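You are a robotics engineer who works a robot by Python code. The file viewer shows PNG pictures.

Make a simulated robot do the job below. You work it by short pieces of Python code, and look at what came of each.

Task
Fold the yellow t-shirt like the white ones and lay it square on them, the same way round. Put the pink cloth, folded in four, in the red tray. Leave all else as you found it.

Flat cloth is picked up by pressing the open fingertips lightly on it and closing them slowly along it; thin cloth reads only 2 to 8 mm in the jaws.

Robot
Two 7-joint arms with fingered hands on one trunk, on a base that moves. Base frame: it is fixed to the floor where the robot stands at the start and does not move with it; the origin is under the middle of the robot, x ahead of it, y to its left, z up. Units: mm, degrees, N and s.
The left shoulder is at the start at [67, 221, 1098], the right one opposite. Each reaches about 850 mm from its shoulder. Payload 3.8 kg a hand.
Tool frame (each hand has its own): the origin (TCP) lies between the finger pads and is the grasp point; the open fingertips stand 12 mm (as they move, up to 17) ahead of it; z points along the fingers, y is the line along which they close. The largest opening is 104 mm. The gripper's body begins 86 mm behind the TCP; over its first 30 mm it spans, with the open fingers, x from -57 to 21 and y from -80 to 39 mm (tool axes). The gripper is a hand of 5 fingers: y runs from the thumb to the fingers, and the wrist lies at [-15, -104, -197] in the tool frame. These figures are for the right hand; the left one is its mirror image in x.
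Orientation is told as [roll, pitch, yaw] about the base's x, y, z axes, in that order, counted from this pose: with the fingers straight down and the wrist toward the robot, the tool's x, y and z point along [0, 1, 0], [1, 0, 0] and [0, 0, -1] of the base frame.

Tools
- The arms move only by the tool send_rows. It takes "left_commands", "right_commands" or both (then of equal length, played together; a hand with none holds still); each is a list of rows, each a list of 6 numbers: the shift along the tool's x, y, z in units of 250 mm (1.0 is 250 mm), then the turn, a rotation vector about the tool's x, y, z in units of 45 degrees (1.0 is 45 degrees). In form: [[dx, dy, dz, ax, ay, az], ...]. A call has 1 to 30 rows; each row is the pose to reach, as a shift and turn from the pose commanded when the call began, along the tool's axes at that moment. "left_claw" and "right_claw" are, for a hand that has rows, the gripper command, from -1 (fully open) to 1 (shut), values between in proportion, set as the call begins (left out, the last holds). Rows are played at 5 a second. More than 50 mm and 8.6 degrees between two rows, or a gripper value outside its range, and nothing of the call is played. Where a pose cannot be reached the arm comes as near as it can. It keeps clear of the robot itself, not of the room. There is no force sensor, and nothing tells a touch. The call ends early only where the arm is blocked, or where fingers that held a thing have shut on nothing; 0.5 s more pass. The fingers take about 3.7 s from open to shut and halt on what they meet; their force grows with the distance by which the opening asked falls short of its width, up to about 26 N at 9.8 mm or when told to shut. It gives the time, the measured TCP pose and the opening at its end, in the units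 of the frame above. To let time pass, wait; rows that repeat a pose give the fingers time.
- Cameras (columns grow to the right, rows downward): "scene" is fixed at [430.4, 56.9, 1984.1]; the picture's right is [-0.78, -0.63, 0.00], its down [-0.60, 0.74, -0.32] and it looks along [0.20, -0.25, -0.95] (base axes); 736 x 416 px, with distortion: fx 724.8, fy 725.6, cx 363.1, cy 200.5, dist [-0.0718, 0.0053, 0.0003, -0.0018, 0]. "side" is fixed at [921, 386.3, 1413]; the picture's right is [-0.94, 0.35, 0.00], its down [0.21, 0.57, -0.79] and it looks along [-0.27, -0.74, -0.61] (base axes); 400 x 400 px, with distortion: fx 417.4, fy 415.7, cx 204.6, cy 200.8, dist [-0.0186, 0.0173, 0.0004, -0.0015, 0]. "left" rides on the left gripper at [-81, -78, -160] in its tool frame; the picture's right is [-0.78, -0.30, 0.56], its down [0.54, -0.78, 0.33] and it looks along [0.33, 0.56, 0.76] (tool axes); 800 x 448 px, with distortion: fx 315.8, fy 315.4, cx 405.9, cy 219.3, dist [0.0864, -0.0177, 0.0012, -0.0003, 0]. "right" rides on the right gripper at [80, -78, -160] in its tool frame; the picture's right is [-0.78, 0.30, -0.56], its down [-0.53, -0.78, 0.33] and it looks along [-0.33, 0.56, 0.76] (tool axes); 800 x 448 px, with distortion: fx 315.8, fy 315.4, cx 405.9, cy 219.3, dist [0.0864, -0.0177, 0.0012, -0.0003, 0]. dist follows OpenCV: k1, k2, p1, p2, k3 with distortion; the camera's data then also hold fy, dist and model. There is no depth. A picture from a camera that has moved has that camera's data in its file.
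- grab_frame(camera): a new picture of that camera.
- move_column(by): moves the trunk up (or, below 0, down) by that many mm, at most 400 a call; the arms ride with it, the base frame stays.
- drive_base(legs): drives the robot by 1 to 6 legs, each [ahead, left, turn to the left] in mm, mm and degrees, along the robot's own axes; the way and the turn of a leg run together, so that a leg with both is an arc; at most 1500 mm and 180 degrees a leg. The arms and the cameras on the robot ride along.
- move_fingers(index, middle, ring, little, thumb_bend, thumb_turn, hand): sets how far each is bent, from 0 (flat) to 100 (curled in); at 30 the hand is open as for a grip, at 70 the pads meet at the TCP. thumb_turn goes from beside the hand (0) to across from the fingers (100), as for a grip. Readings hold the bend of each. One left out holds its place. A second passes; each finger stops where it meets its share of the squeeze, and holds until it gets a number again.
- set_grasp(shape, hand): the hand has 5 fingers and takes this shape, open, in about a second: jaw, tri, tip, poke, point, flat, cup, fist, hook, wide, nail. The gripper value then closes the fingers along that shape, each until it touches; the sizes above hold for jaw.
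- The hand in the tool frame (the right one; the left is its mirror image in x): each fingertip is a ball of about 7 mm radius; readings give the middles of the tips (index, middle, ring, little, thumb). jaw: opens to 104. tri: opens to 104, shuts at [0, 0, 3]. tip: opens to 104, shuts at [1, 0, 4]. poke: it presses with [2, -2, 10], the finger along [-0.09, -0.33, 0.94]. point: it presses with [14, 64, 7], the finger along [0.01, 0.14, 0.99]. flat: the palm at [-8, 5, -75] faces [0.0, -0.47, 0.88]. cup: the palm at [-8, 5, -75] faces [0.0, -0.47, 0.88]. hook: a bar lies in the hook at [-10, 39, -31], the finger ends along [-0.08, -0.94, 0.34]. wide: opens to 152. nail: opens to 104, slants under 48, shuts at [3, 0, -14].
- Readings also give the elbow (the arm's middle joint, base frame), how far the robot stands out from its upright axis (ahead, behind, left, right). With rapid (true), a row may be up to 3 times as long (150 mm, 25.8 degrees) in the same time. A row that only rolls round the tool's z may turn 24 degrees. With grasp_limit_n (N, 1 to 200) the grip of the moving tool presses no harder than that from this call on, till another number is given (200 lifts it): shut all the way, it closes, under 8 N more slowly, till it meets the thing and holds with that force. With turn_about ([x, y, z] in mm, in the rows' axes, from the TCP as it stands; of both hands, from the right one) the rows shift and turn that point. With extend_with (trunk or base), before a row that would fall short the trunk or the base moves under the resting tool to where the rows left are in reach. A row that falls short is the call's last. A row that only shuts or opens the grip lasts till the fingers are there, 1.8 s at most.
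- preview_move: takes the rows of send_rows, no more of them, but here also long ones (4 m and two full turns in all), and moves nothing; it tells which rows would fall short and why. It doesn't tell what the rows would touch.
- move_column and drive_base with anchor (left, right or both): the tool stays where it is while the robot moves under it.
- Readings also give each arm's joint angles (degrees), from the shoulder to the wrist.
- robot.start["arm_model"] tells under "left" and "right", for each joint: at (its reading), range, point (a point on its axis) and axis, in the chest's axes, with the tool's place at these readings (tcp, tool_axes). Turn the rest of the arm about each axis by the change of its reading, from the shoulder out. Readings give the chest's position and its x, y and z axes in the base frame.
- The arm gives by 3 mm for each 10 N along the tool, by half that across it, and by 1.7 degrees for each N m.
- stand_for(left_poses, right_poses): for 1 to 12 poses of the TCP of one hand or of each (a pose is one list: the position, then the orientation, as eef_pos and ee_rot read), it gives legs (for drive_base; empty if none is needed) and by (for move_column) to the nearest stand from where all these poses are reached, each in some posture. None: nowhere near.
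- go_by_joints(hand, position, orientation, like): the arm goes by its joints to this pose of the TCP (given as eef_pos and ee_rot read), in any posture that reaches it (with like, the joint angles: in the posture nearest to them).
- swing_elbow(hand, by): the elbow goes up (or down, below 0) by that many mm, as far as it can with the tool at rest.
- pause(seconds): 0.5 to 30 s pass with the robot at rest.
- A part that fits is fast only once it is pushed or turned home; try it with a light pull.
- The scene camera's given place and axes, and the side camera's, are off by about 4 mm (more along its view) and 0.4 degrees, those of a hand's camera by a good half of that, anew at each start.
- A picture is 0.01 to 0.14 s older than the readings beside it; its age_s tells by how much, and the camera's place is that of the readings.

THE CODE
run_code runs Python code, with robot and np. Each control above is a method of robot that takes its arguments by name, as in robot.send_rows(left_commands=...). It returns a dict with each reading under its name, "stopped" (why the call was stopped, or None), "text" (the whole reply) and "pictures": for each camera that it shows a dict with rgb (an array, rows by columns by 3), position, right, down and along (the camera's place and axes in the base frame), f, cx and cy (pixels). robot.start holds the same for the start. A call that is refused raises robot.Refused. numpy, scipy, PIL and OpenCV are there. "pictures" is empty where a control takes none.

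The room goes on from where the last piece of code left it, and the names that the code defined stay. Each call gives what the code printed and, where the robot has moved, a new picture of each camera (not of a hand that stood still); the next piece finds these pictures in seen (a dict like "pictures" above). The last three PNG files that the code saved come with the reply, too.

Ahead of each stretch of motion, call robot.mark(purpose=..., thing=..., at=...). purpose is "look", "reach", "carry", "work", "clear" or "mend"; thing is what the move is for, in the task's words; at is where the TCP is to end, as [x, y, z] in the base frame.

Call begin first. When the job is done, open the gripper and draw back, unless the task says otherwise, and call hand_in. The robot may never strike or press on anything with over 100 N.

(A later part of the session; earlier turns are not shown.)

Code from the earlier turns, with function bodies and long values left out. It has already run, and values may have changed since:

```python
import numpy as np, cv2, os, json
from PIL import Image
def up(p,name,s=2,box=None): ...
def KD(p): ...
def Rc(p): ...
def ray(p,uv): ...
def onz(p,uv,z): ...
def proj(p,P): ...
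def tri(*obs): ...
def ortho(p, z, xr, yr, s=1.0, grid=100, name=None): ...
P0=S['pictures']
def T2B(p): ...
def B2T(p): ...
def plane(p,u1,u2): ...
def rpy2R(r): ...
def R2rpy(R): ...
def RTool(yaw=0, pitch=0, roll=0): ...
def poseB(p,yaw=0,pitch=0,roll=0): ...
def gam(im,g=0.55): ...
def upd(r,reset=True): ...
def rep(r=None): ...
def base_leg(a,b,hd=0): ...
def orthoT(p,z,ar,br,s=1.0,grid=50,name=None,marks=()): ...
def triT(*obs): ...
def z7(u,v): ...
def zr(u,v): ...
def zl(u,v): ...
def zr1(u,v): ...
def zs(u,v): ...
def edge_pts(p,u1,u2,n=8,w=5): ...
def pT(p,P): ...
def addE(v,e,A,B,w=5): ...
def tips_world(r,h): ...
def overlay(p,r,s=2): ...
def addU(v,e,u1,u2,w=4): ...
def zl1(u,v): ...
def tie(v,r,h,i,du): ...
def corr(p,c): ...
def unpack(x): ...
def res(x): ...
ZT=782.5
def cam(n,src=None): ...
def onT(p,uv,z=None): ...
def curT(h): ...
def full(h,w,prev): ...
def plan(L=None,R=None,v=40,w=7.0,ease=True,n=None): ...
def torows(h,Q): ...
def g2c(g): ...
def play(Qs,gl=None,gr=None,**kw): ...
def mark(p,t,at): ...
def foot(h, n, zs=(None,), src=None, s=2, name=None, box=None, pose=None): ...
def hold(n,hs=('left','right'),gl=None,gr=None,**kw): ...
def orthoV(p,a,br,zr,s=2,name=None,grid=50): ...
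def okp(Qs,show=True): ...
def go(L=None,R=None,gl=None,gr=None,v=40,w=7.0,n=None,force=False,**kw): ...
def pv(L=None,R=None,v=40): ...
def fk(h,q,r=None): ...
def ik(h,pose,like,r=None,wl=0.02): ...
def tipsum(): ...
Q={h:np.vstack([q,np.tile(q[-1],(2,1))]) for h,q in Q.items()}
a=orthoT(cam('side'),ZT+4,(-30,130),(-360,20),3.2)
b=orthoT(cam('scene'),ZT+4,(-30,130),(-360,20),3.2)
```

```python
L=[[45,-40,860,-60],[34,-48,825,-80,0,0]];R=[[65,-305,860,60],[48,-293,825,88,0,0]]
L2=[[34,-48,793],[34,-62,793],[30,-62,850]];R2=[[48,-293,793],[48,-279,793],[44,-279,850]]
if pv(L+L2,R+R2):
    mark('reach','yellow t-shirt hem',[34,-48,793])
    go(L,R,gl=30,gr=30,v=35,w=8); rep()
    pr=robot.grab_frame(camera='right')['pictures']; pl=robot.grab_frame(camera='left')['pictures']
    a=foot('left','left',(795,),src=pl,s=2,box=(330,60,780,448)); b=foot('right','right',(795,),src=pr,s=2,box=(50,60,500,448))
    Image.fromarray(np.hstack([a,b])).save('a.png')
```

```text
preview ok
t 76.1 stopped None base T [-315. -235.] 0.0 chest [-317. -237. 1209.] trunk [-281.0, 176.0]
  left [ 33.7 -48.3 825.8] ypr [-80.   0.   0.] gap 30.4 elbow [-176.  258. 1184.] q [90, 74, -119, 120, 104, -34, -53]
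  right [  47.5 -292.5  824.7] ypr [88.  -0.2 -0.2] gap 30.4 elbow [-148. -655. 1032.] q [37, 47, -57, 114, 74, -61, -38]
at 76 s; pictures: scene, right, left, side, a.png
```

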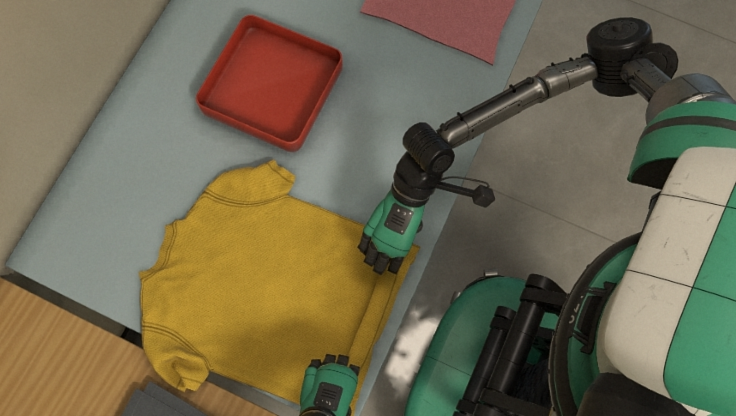

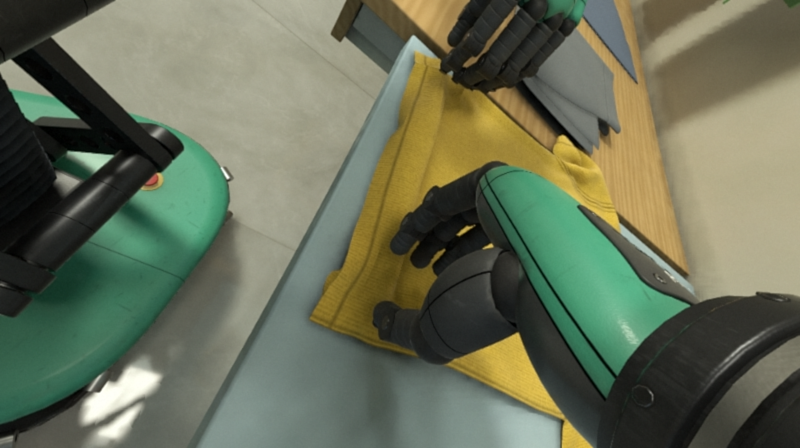

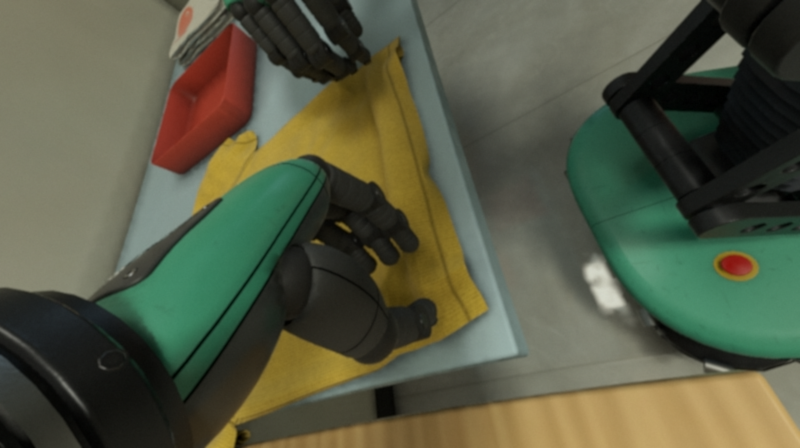

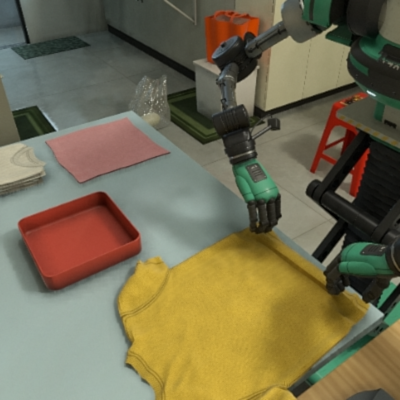

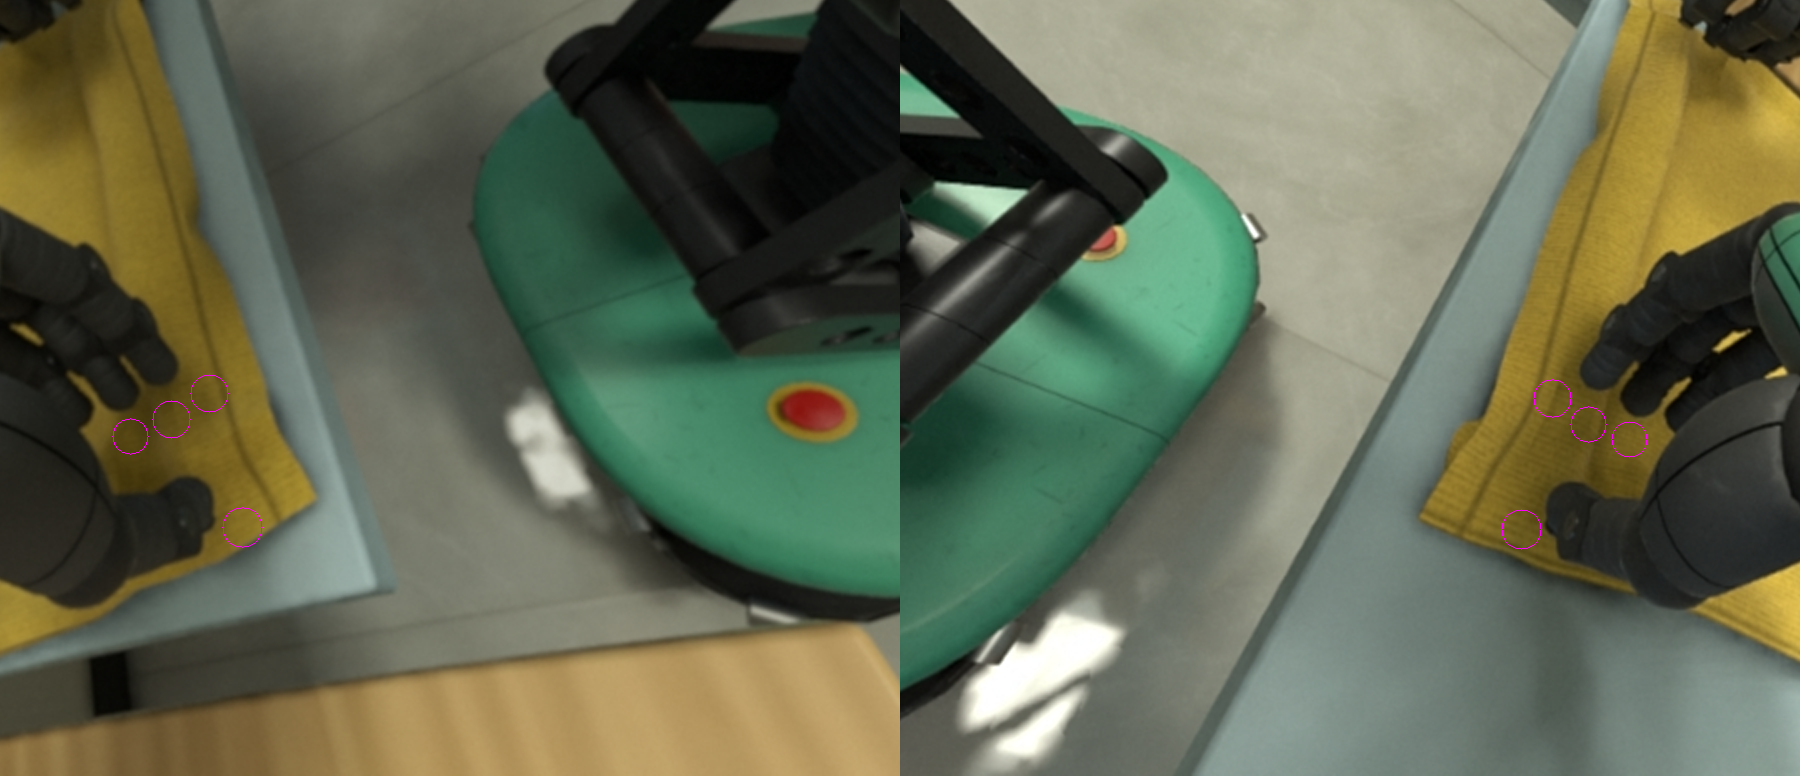

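```python
go([[34,-48,803],[34,-48,792.5]],[[48,-293,803],[48,-293,791.5]],v=[20,10]); tipsum()
Q=plan([[32,-60,792.5]],[[47.5,-281,791.5]],n=6,ease=False); Q={h:np.vstack([q,np.tile(q[-1],(2,1))]) for h,q in Q.items()}
play(Q,gl=0,gr=0); tipsum()
mark('work','yellow t-shirt hem',[30,-58,850])
go([[31,-60,812],[30,-58,850]],[[46,-281,812],[45,-283,850]],v=[12,20]); rep(); tipsum()
```

```text
left idx-thumb 44.8 mid-thumb 45.7 dz 3.3 [59.0, 59.0, 58.0, 58.0, 58.0, 100.0]
   right idx-thumb 46.5 mid-thumb 46.0 dz 1.6 [59.0, 59.0, 58.0, 58.0, 58.0, 100.0]
   left idx-thumb 11.8 mid-thumb 14.2 dz 3.5 [70.0, 71.0, 72.0, 72.0, 70.0, 100.0]
   right idx-thumb 14.7 mid-thumb 16.8 dz 2.4 [70.0, 71.0, 72.0, 72.0, 70.0, 100.0]
t 81.2 stopped None base T [-315. -235.] 0.0 chest [-317. -237. 1209.] trunk [-281.0, 176.0]
  left [ 29.2 -58.8 851.2] ypr [-80.   0.   0.] gap 0.0 elbow [-180.  260. 1192.] q [94, 76, -119, 124, 102, -36, -48]
  right [  44.5 -283.1  850.2] ypr [87.8 -0.1 -0.2] gap 0.0 elbow [-140. -655. 1037.] q [40, 47, -57, 117, 74, -63, -34]
   left idx-thumb 11.8 mid-thumb 13.7 dz 1.2 [69.0, 71.0, 72.0, 72.0, 70.0, 100.0]
   right idx-thumb 13.6 mid-thumb 15.2 dz 0.2 [70.0, 71.0, 72.0, 72.0, 70.0, 100.0]
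at 81 s; pictures: scene, right, left, side
```

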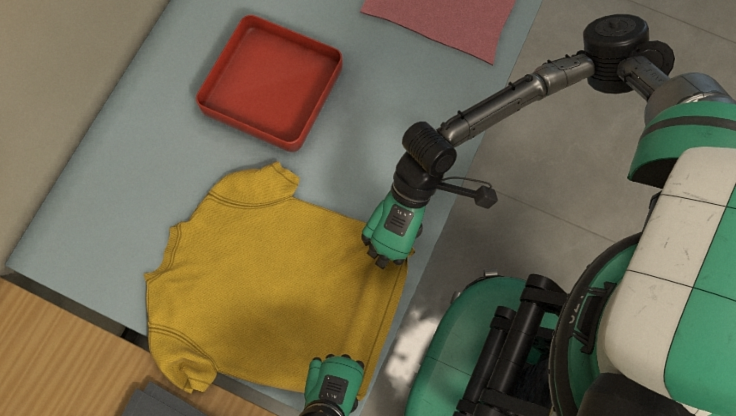

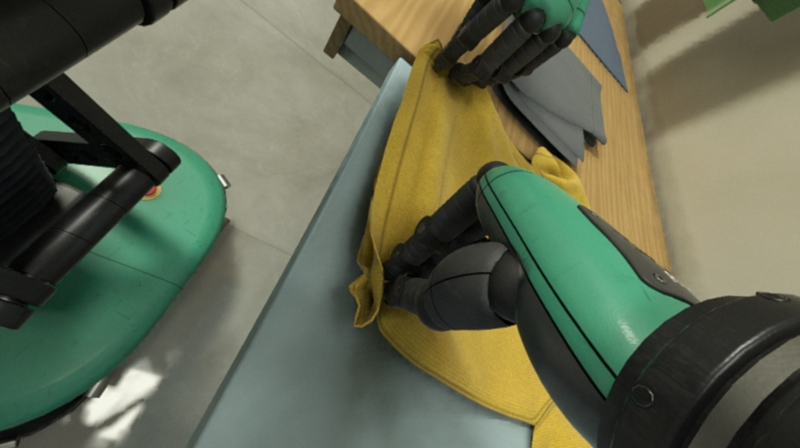

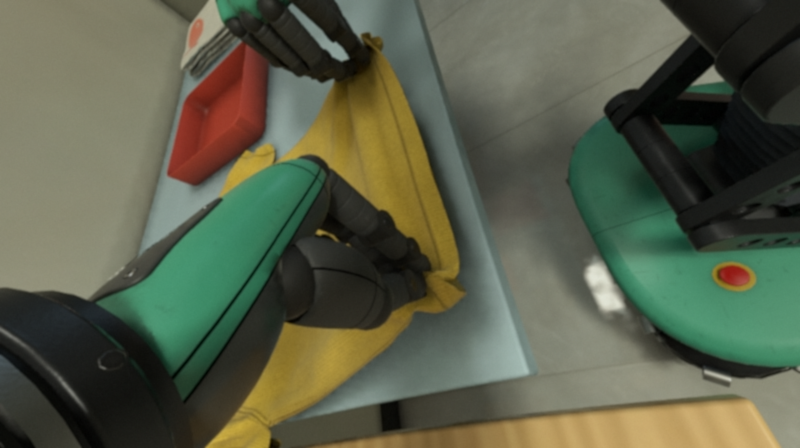

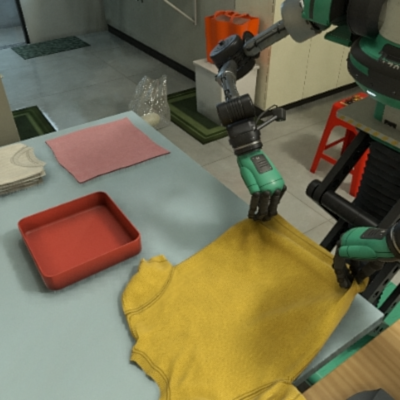

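```python
up(gam(seen['right']['rgb'],0.75),'a.png',4,(300,20,540,380))
up(gam(seen['left']['rgb'],0.75),'b.png',4,(300,20,540,380))
up(gam(seen['side']['rgb'],0.8),'c.png',6,(200,190,400,350))
```

```text
at 81 s; pictures: a.png, b.png, c.png
```

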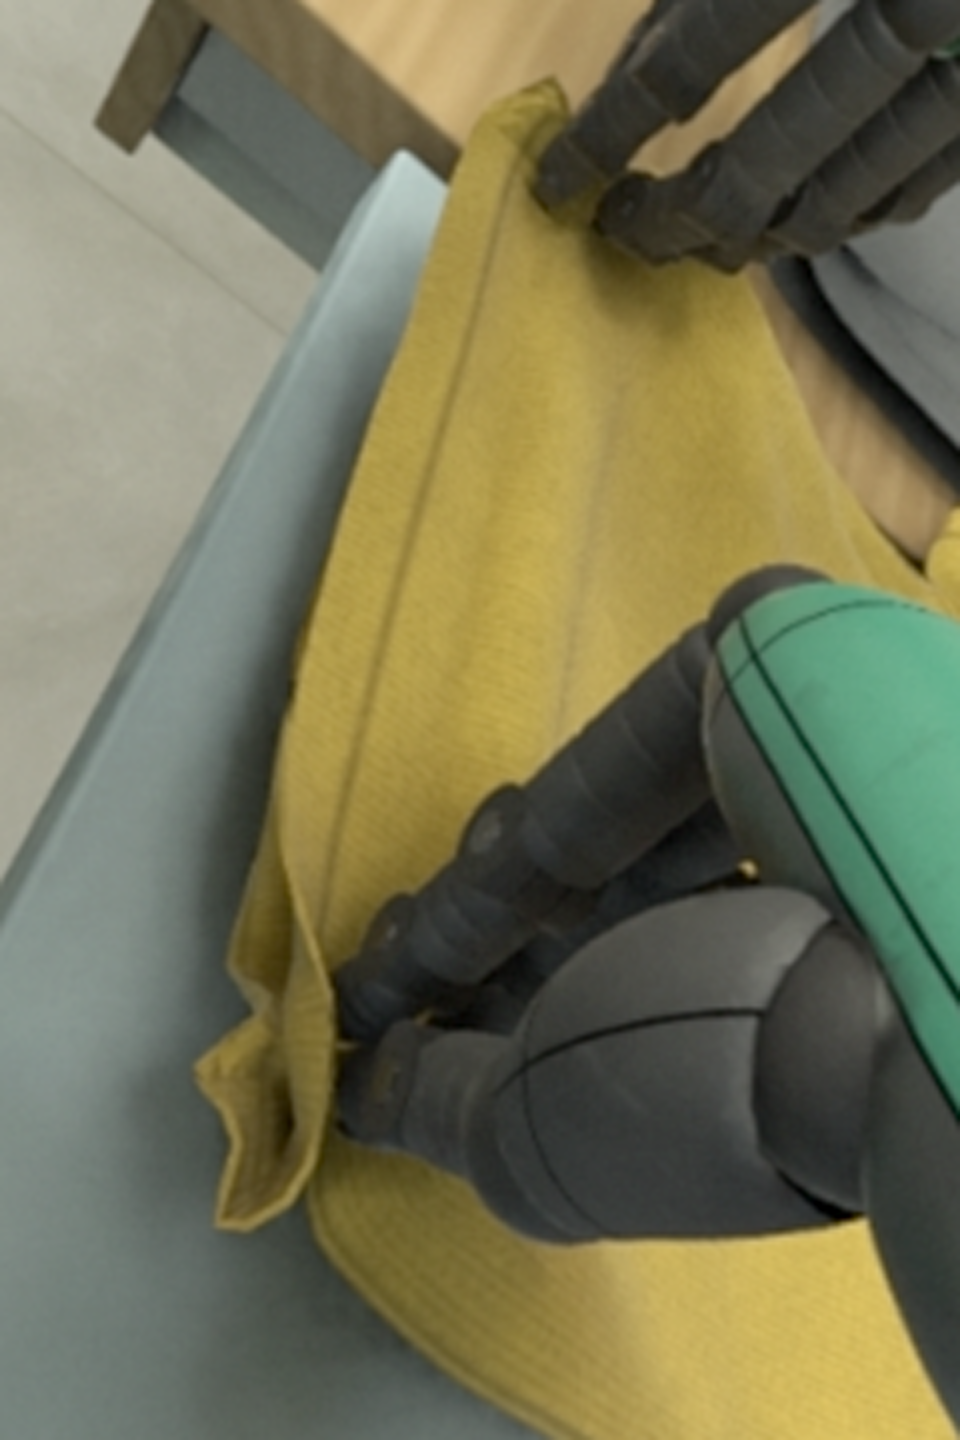

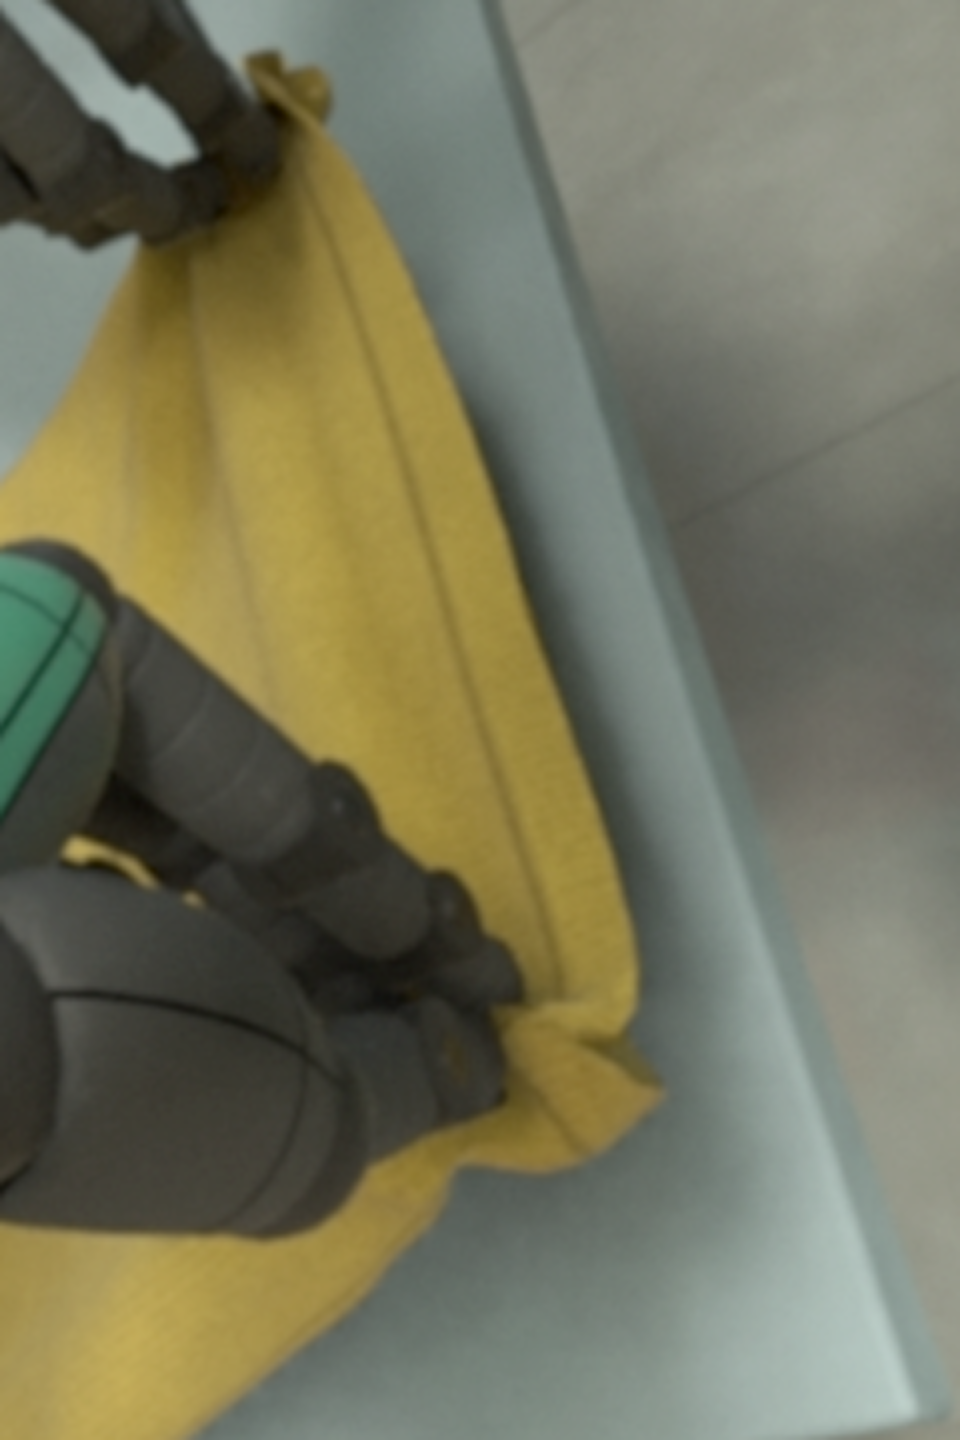

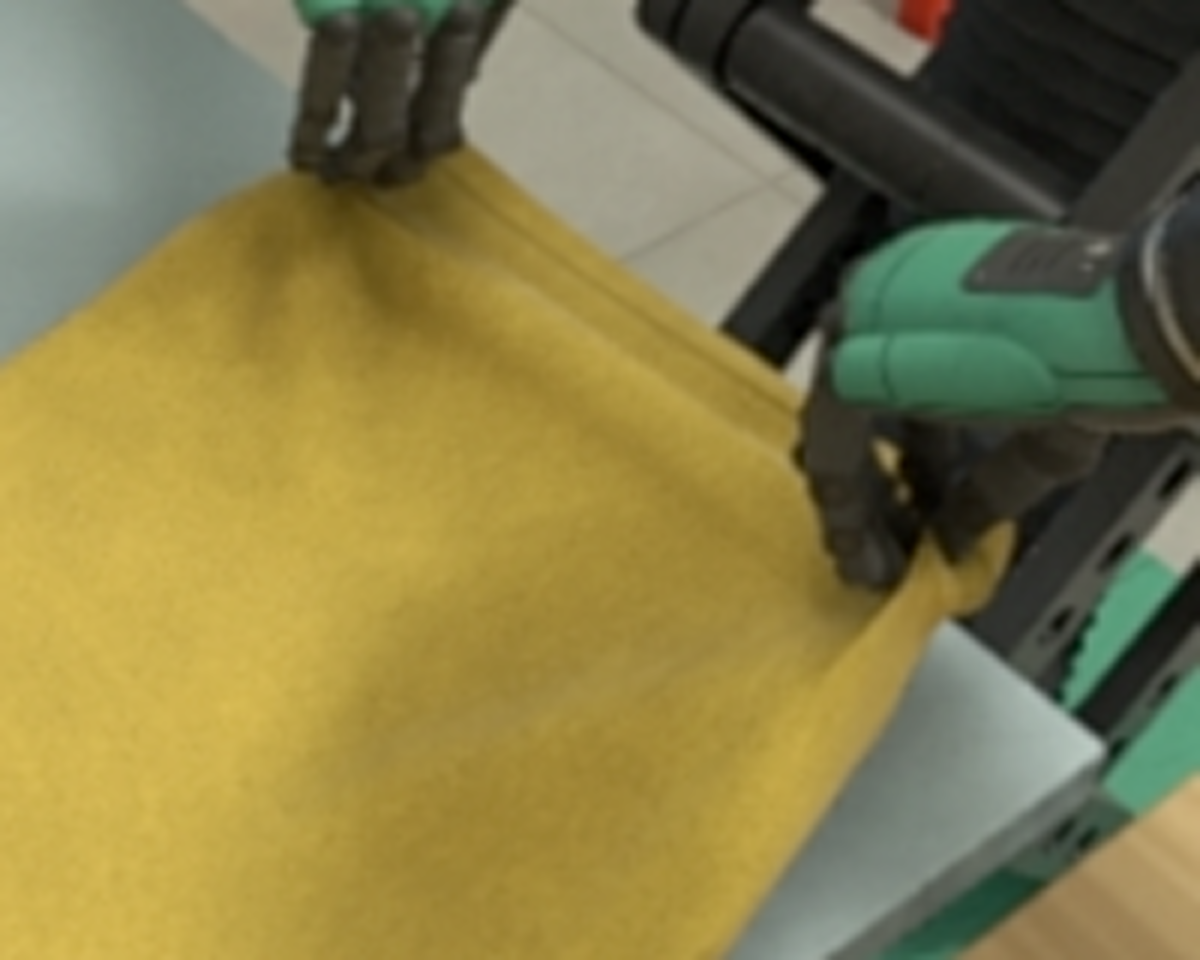

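```python
go([[50,-53,892]],[[65,-287,891]],v=20); rep(); tipsum()
pr=robot.grab_frame(camera='right')['pictures']; pl=robot.grab_frame(camera='left')['pictures']
up(gam(pr['right']['rgb'],0.75),'a.png',3,(280,20,540,400))
up(gam(pl['left']['rgb'],0.75),'b.png',3,(280,20,540,400))
```

```text
t 82.9 stopped None base T [-315. -235.] 0.0 chest [-317. -237. 1209.] trunk [-281.0, 176.0]
  left [ 49.2 -53.4 893.3] ypr [-80.   0.   0.] gap 0.0 elbow [-183.  262. 1199.] q [98, 77, -115, 123, 107, -43, -48]
  right [  64.3 -286.7  891.1] ypr [87.9 -0.2 -0.2] gap 0.0 elbow [-125. -652. 1048.] q [44, 46, -54, 117, 78, -68, -33]
   left idx-thumb 11.8 mid-thumb 13.7 dz 1.3 [69.0, 71.0, 72.0, 72.0, 70.0, 100.0]
   right idx-thumb 13.6 mid-thumb 15.2 dz 0.1 [70.0, 71.0, 72.0, 72.0, 70.0, 100.0]
at 83 s; pictures: scene, right, left, side, a.png, b.png
```

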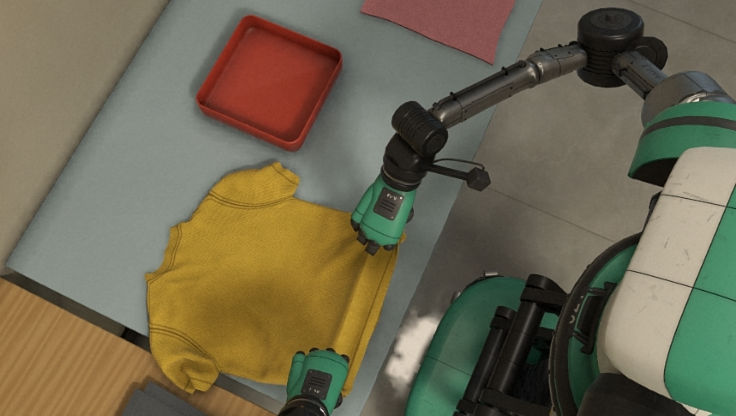

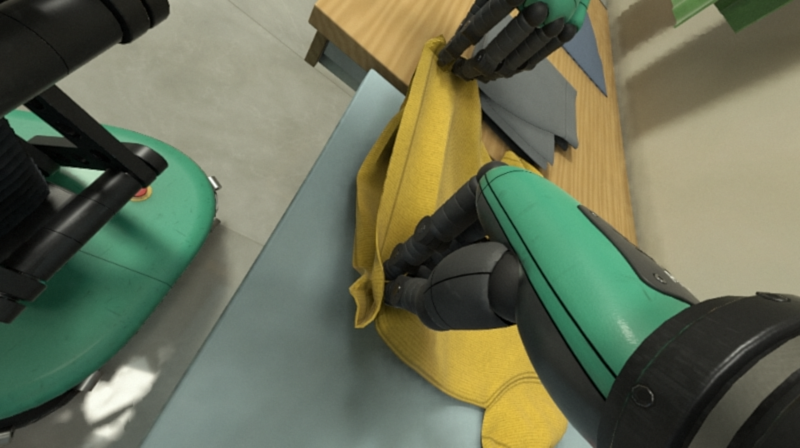

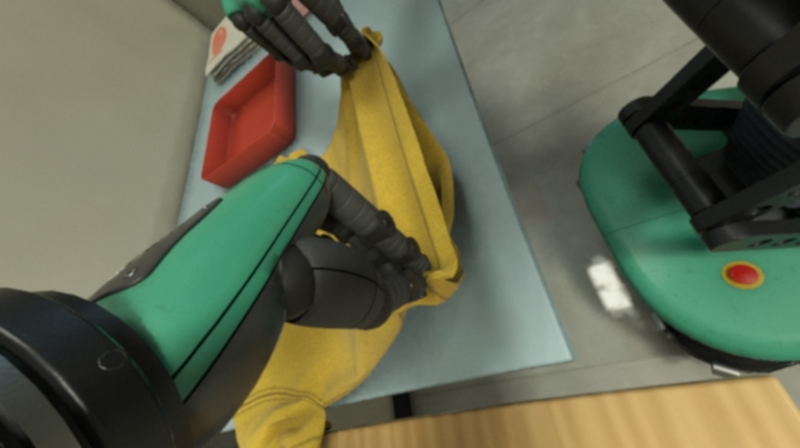

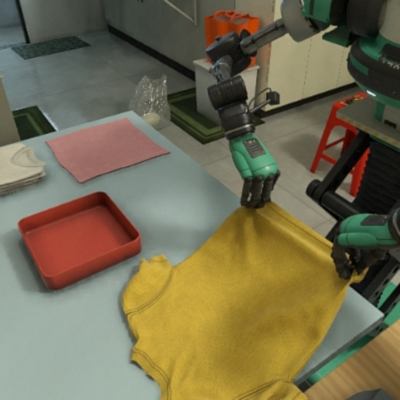

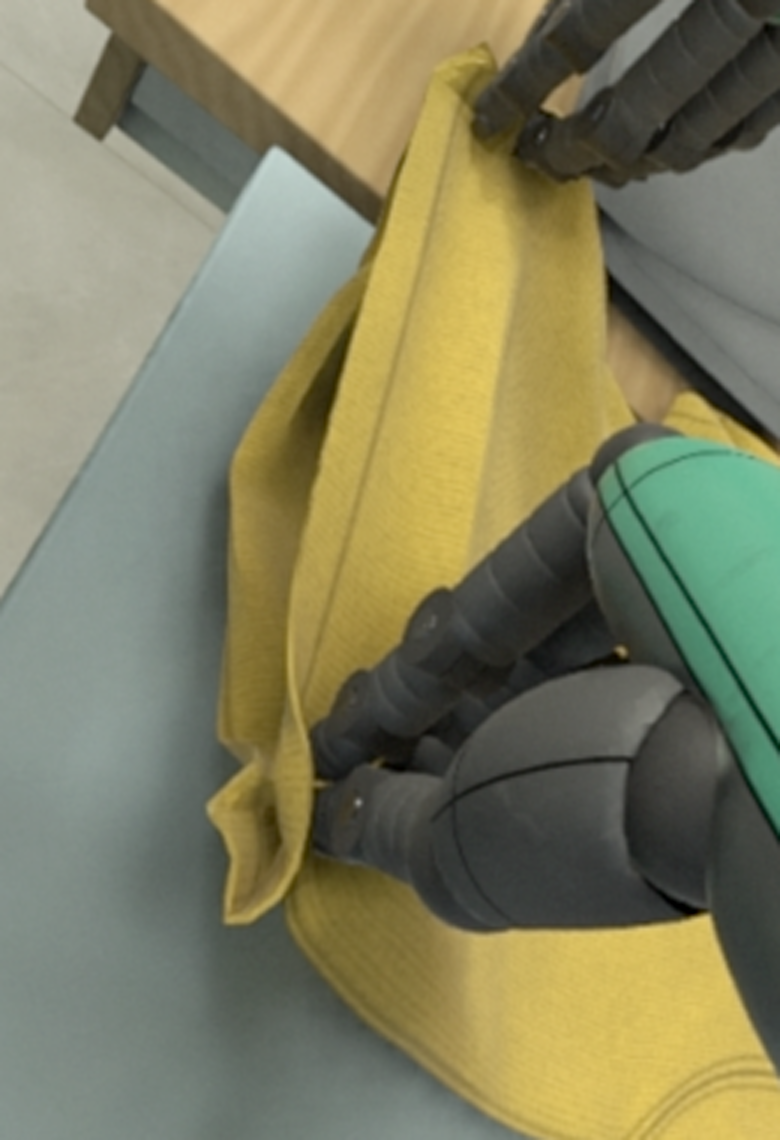

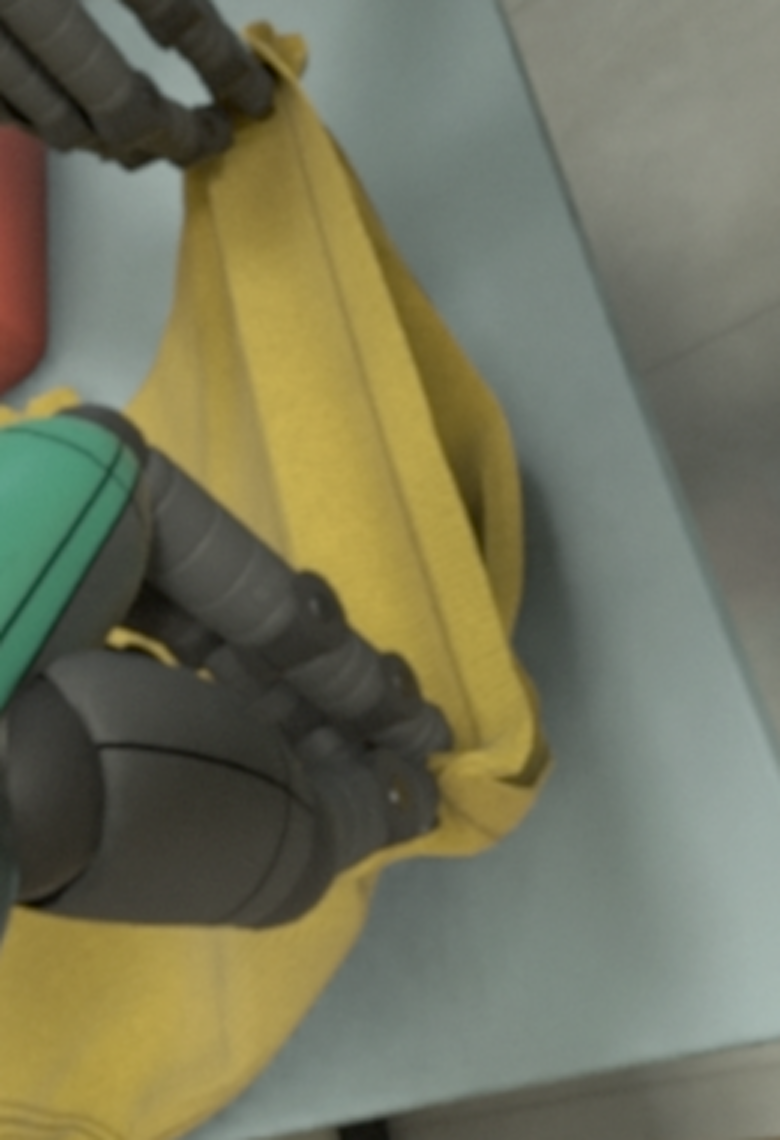

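```python
go([[18,-55,872],[24,-56,835],[34,-58,805]],[[34,-287,871],[40,-286,834],[50,-285,804]],v=[18,12,12]); rep(); tipsum()
pr=robot.grab_frame(camera='right')['pictures']; pl=robot.grab_frame(camera='left')['pictures']
up(gam(pr['right']['rgb'],0.75),'a.png',3,(280,20,540,400))
up(gam(pl['left']['rgb'],0.75),'b.png',3,(280,20,540,400))
```

```text
t 85.3 stopped None base T [-315. -235.] 0.0 chest [-317. -237. 1209.] trunk [-281.0, 176.0]
  left [ 33.4 -58.6 805.6] ypr [-79.9   0.    0. ] gap 0.0 elbow [-159.  252. 1180.] q [90, 71, -121, 118, 103, -30, -52]
  right [  50.3 -284.5  803.8] ypr [87.8 -0.2 -0.2] gap 0.0 elbow [-146. -646. 1023.] q [37, 45, -59, 111, 72, -59, -39]
   left idx-thumb 11.8 mid-thumb 13.7 dz 0.6 [69.0, 71.0, 72.0, 72.0, 70.0, 100.0]
   right idx-thumb 13.6 mid-thumb 15.2 dz -0.2 [70.0, 71.0, 72.0, 72.0, 70.0, 100.0]
at 85 s; pictures: scene, right, left, side, a.png, b.png
```

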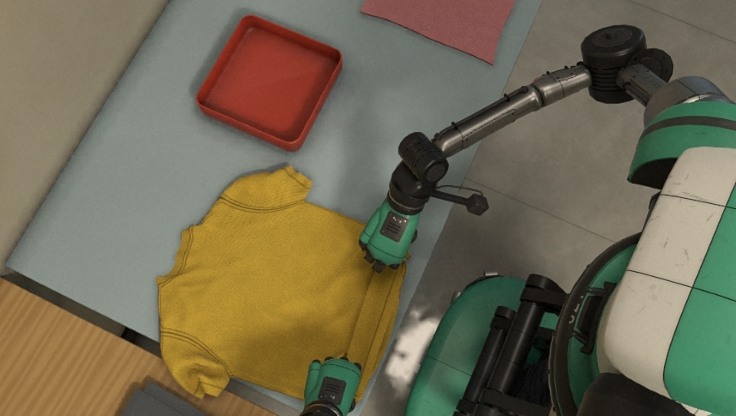

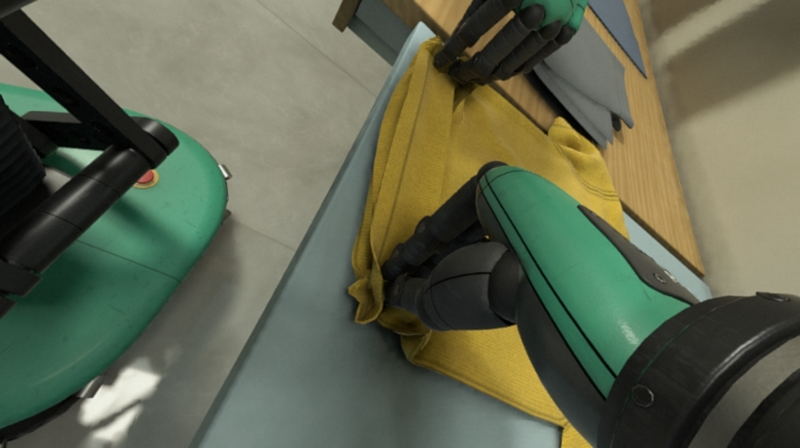

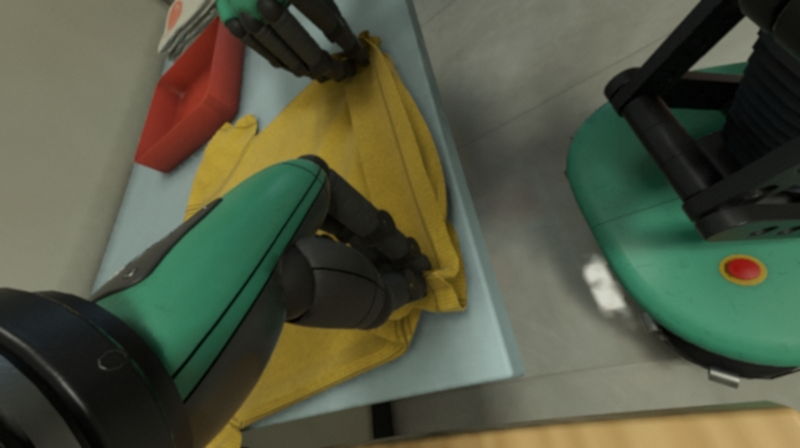

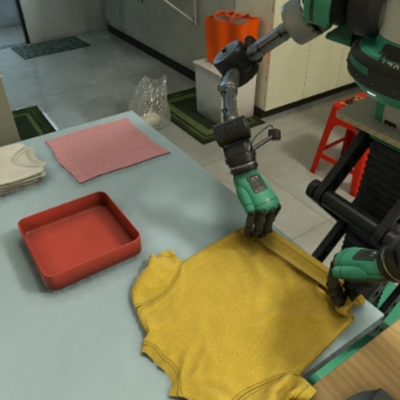

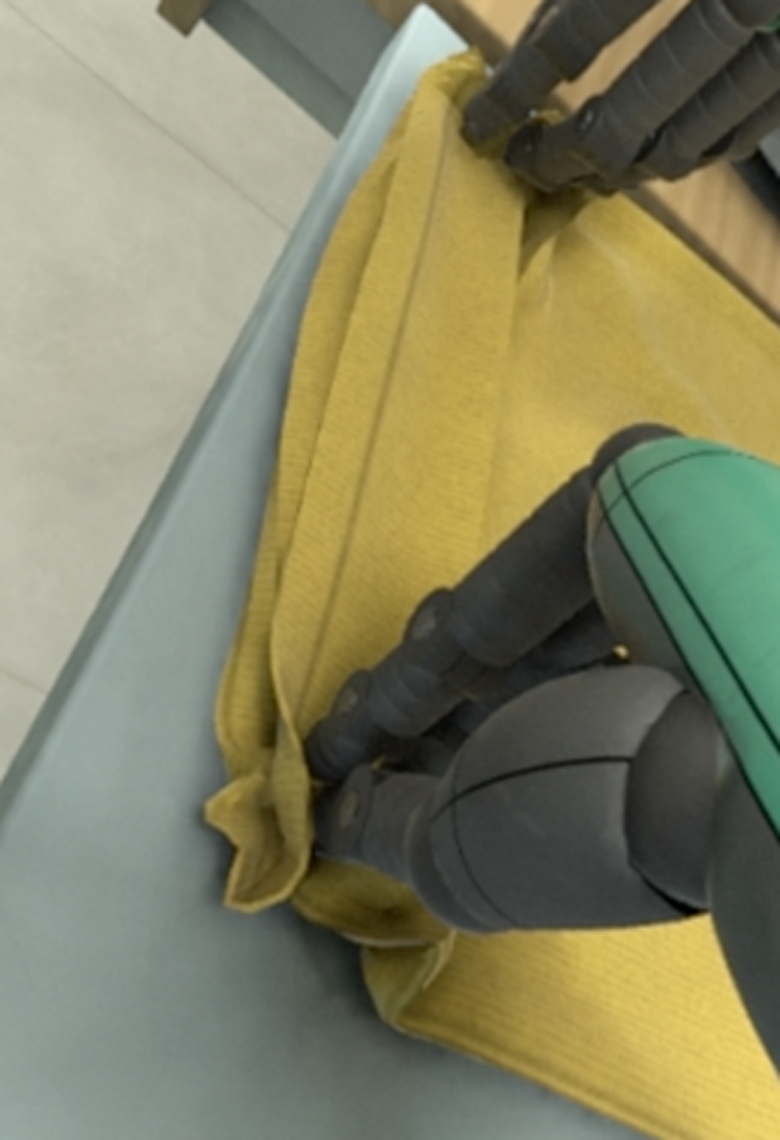

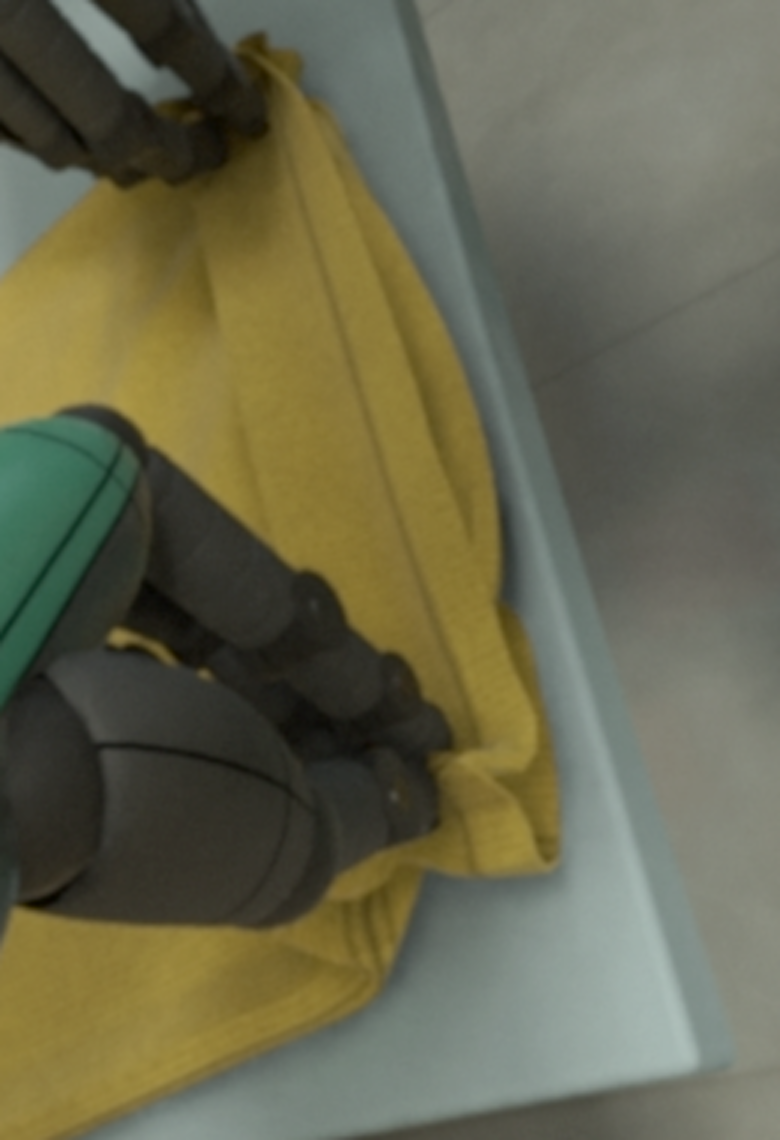

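```python
go([[4,-58,803]],[[20,-286,802]],v=12); rep(); tipsum()
pr=robot.grab_frame(camera='right')['pictures']; pl=robot.grab_frame(camera='left')['pictures']
up(gam(pr['right']['rgb'],0.75),'a.png',3,(280,20,580,448))
up(gam(pl['left']['rgb'],0.75),'b.png',3,(230,20,540,448))
```

```text
t 86.6 stopped None base T [-315. -235.] 0.0 chest [-317. -237. 1209.] trunk [-281.0, 176.0]
  left [  3.9 -58.4 804.2] ypr [-79.9   0.    0. ] gap 0.0 elbow [-178.  259. 1180.] q [89, 75, -123, 123, 96, -28, -48]
  right [  19.5 -286.1  802. ] ypr [87.8 -0.2 -0.2] gap 0.0 elbow [-162. -658. 1025.] q [33, 48, -60, 117, 69, -57, -36]
   left idx-thumb 11.8 mid-thumb 13.7 dz 1.2 [69.0, 71.0, 72.0, 72.0, 70.0, 100.0]
   right idx-thumb 13.6 mid-thumb 15.2 dz 0.0 [70.0, 71.0, 72.0, 72.0, 70.0, 100.0]
at 87 s; pictures: scene, right, left, side, a.png, b.png
```

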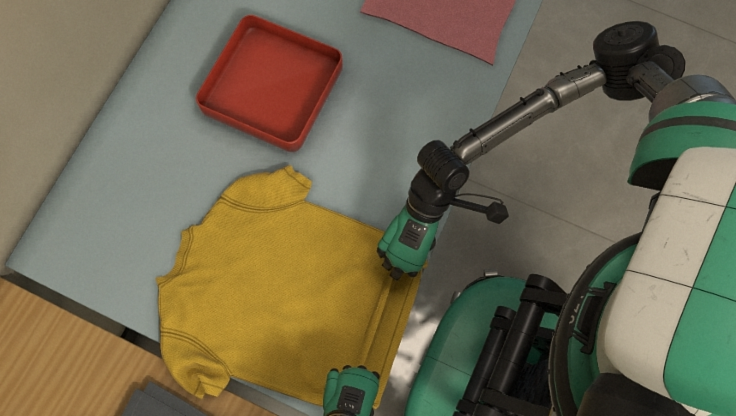

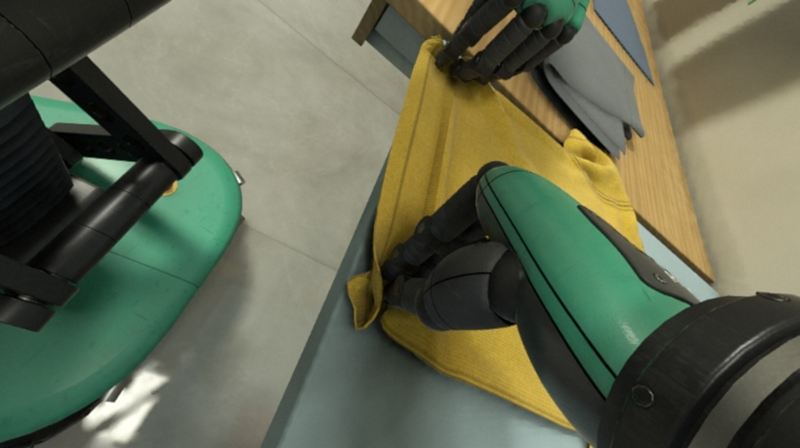

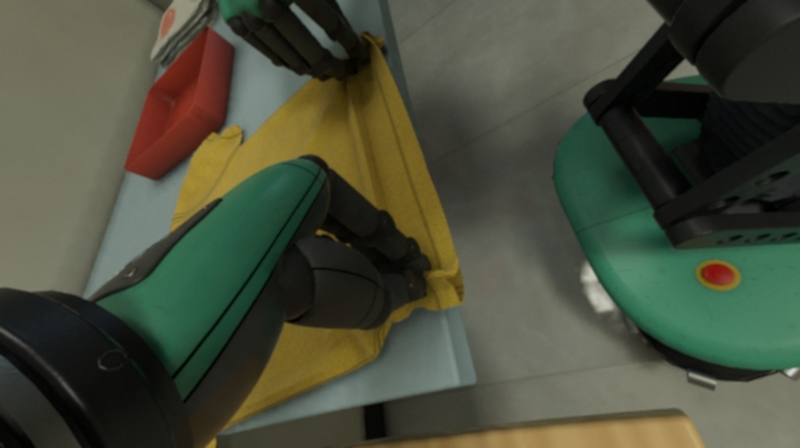

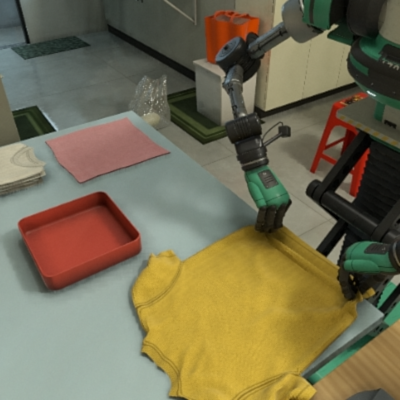

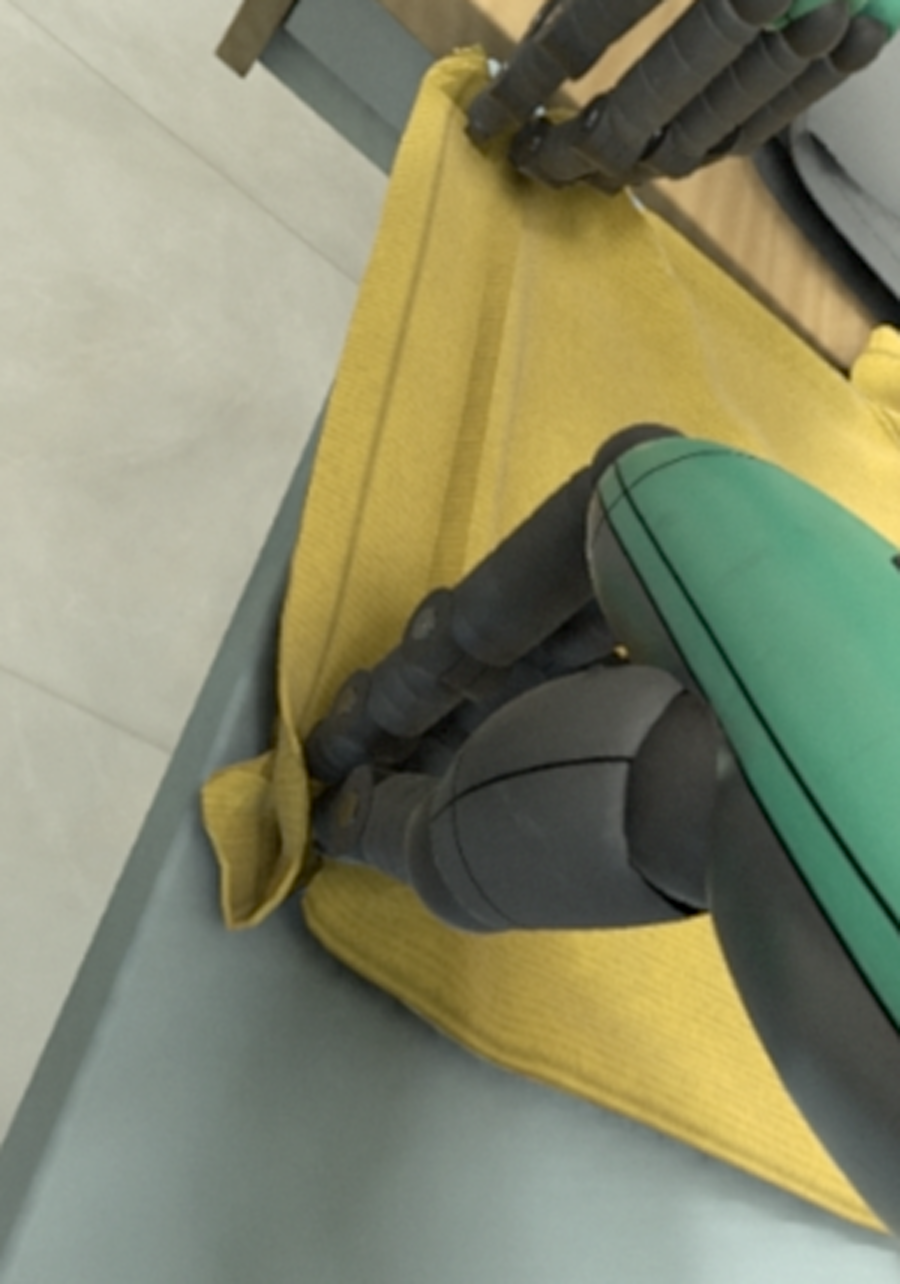

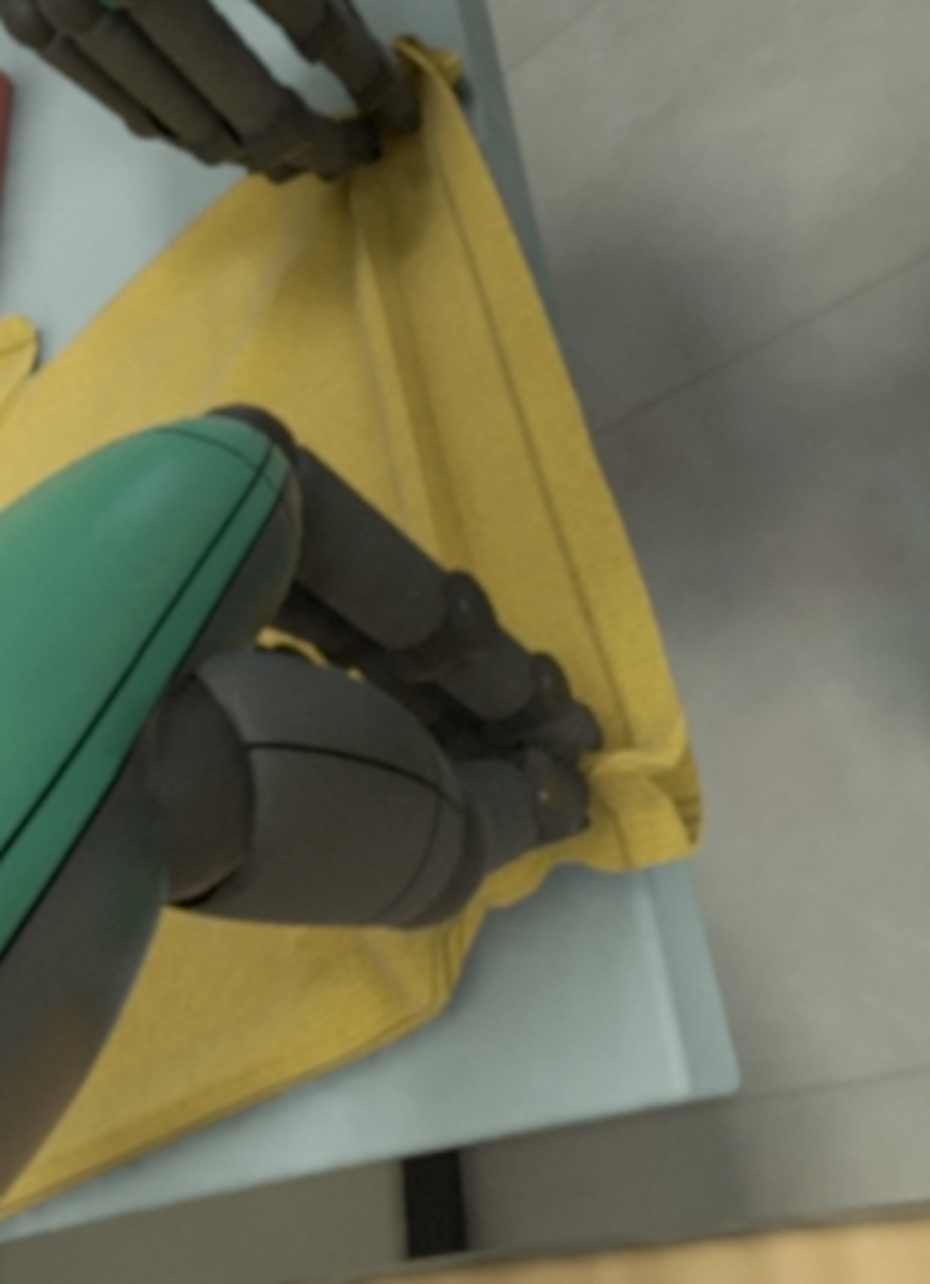

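```python
if go([[-32,-62,799]],[[-20,-290,798]],v=14):
    mark('clear','yellow t-shirt hem',[-20,-45,860])
    Q=plan([[-32,-54,797]],[[-20,-298,796]],n=5,ease=False); play(Q,gl=36,gr=36)
    go([[-32,-52,825],[-15,-30,880,-65]],[[-20,-300,825],[0,-320,880,70]],v=[18,30]); rep()
```

```text
t 91.3 stopped None base T [-315. -235.] 0.0 chest [-317. -237. 1209.] trunk [-281.0, 176.0]
  left [-15.9 -30.4 881.4] ypr [-64.9  -0.2   0.2] gap 36.9 elbow [-277.  277. 1193.] q [93, 95, -116, 139, 86, -37, -29]
  right [-1.000e-01 -3.200e+02  8.801e+02] ypr [70.  -0.3 -0.2] gap 37.6 elbow [-193. -705. 1072.] q [30, 62, -51, 136, 62, -57, -8]
at 91 s; pictures: scene, right, left, side
```

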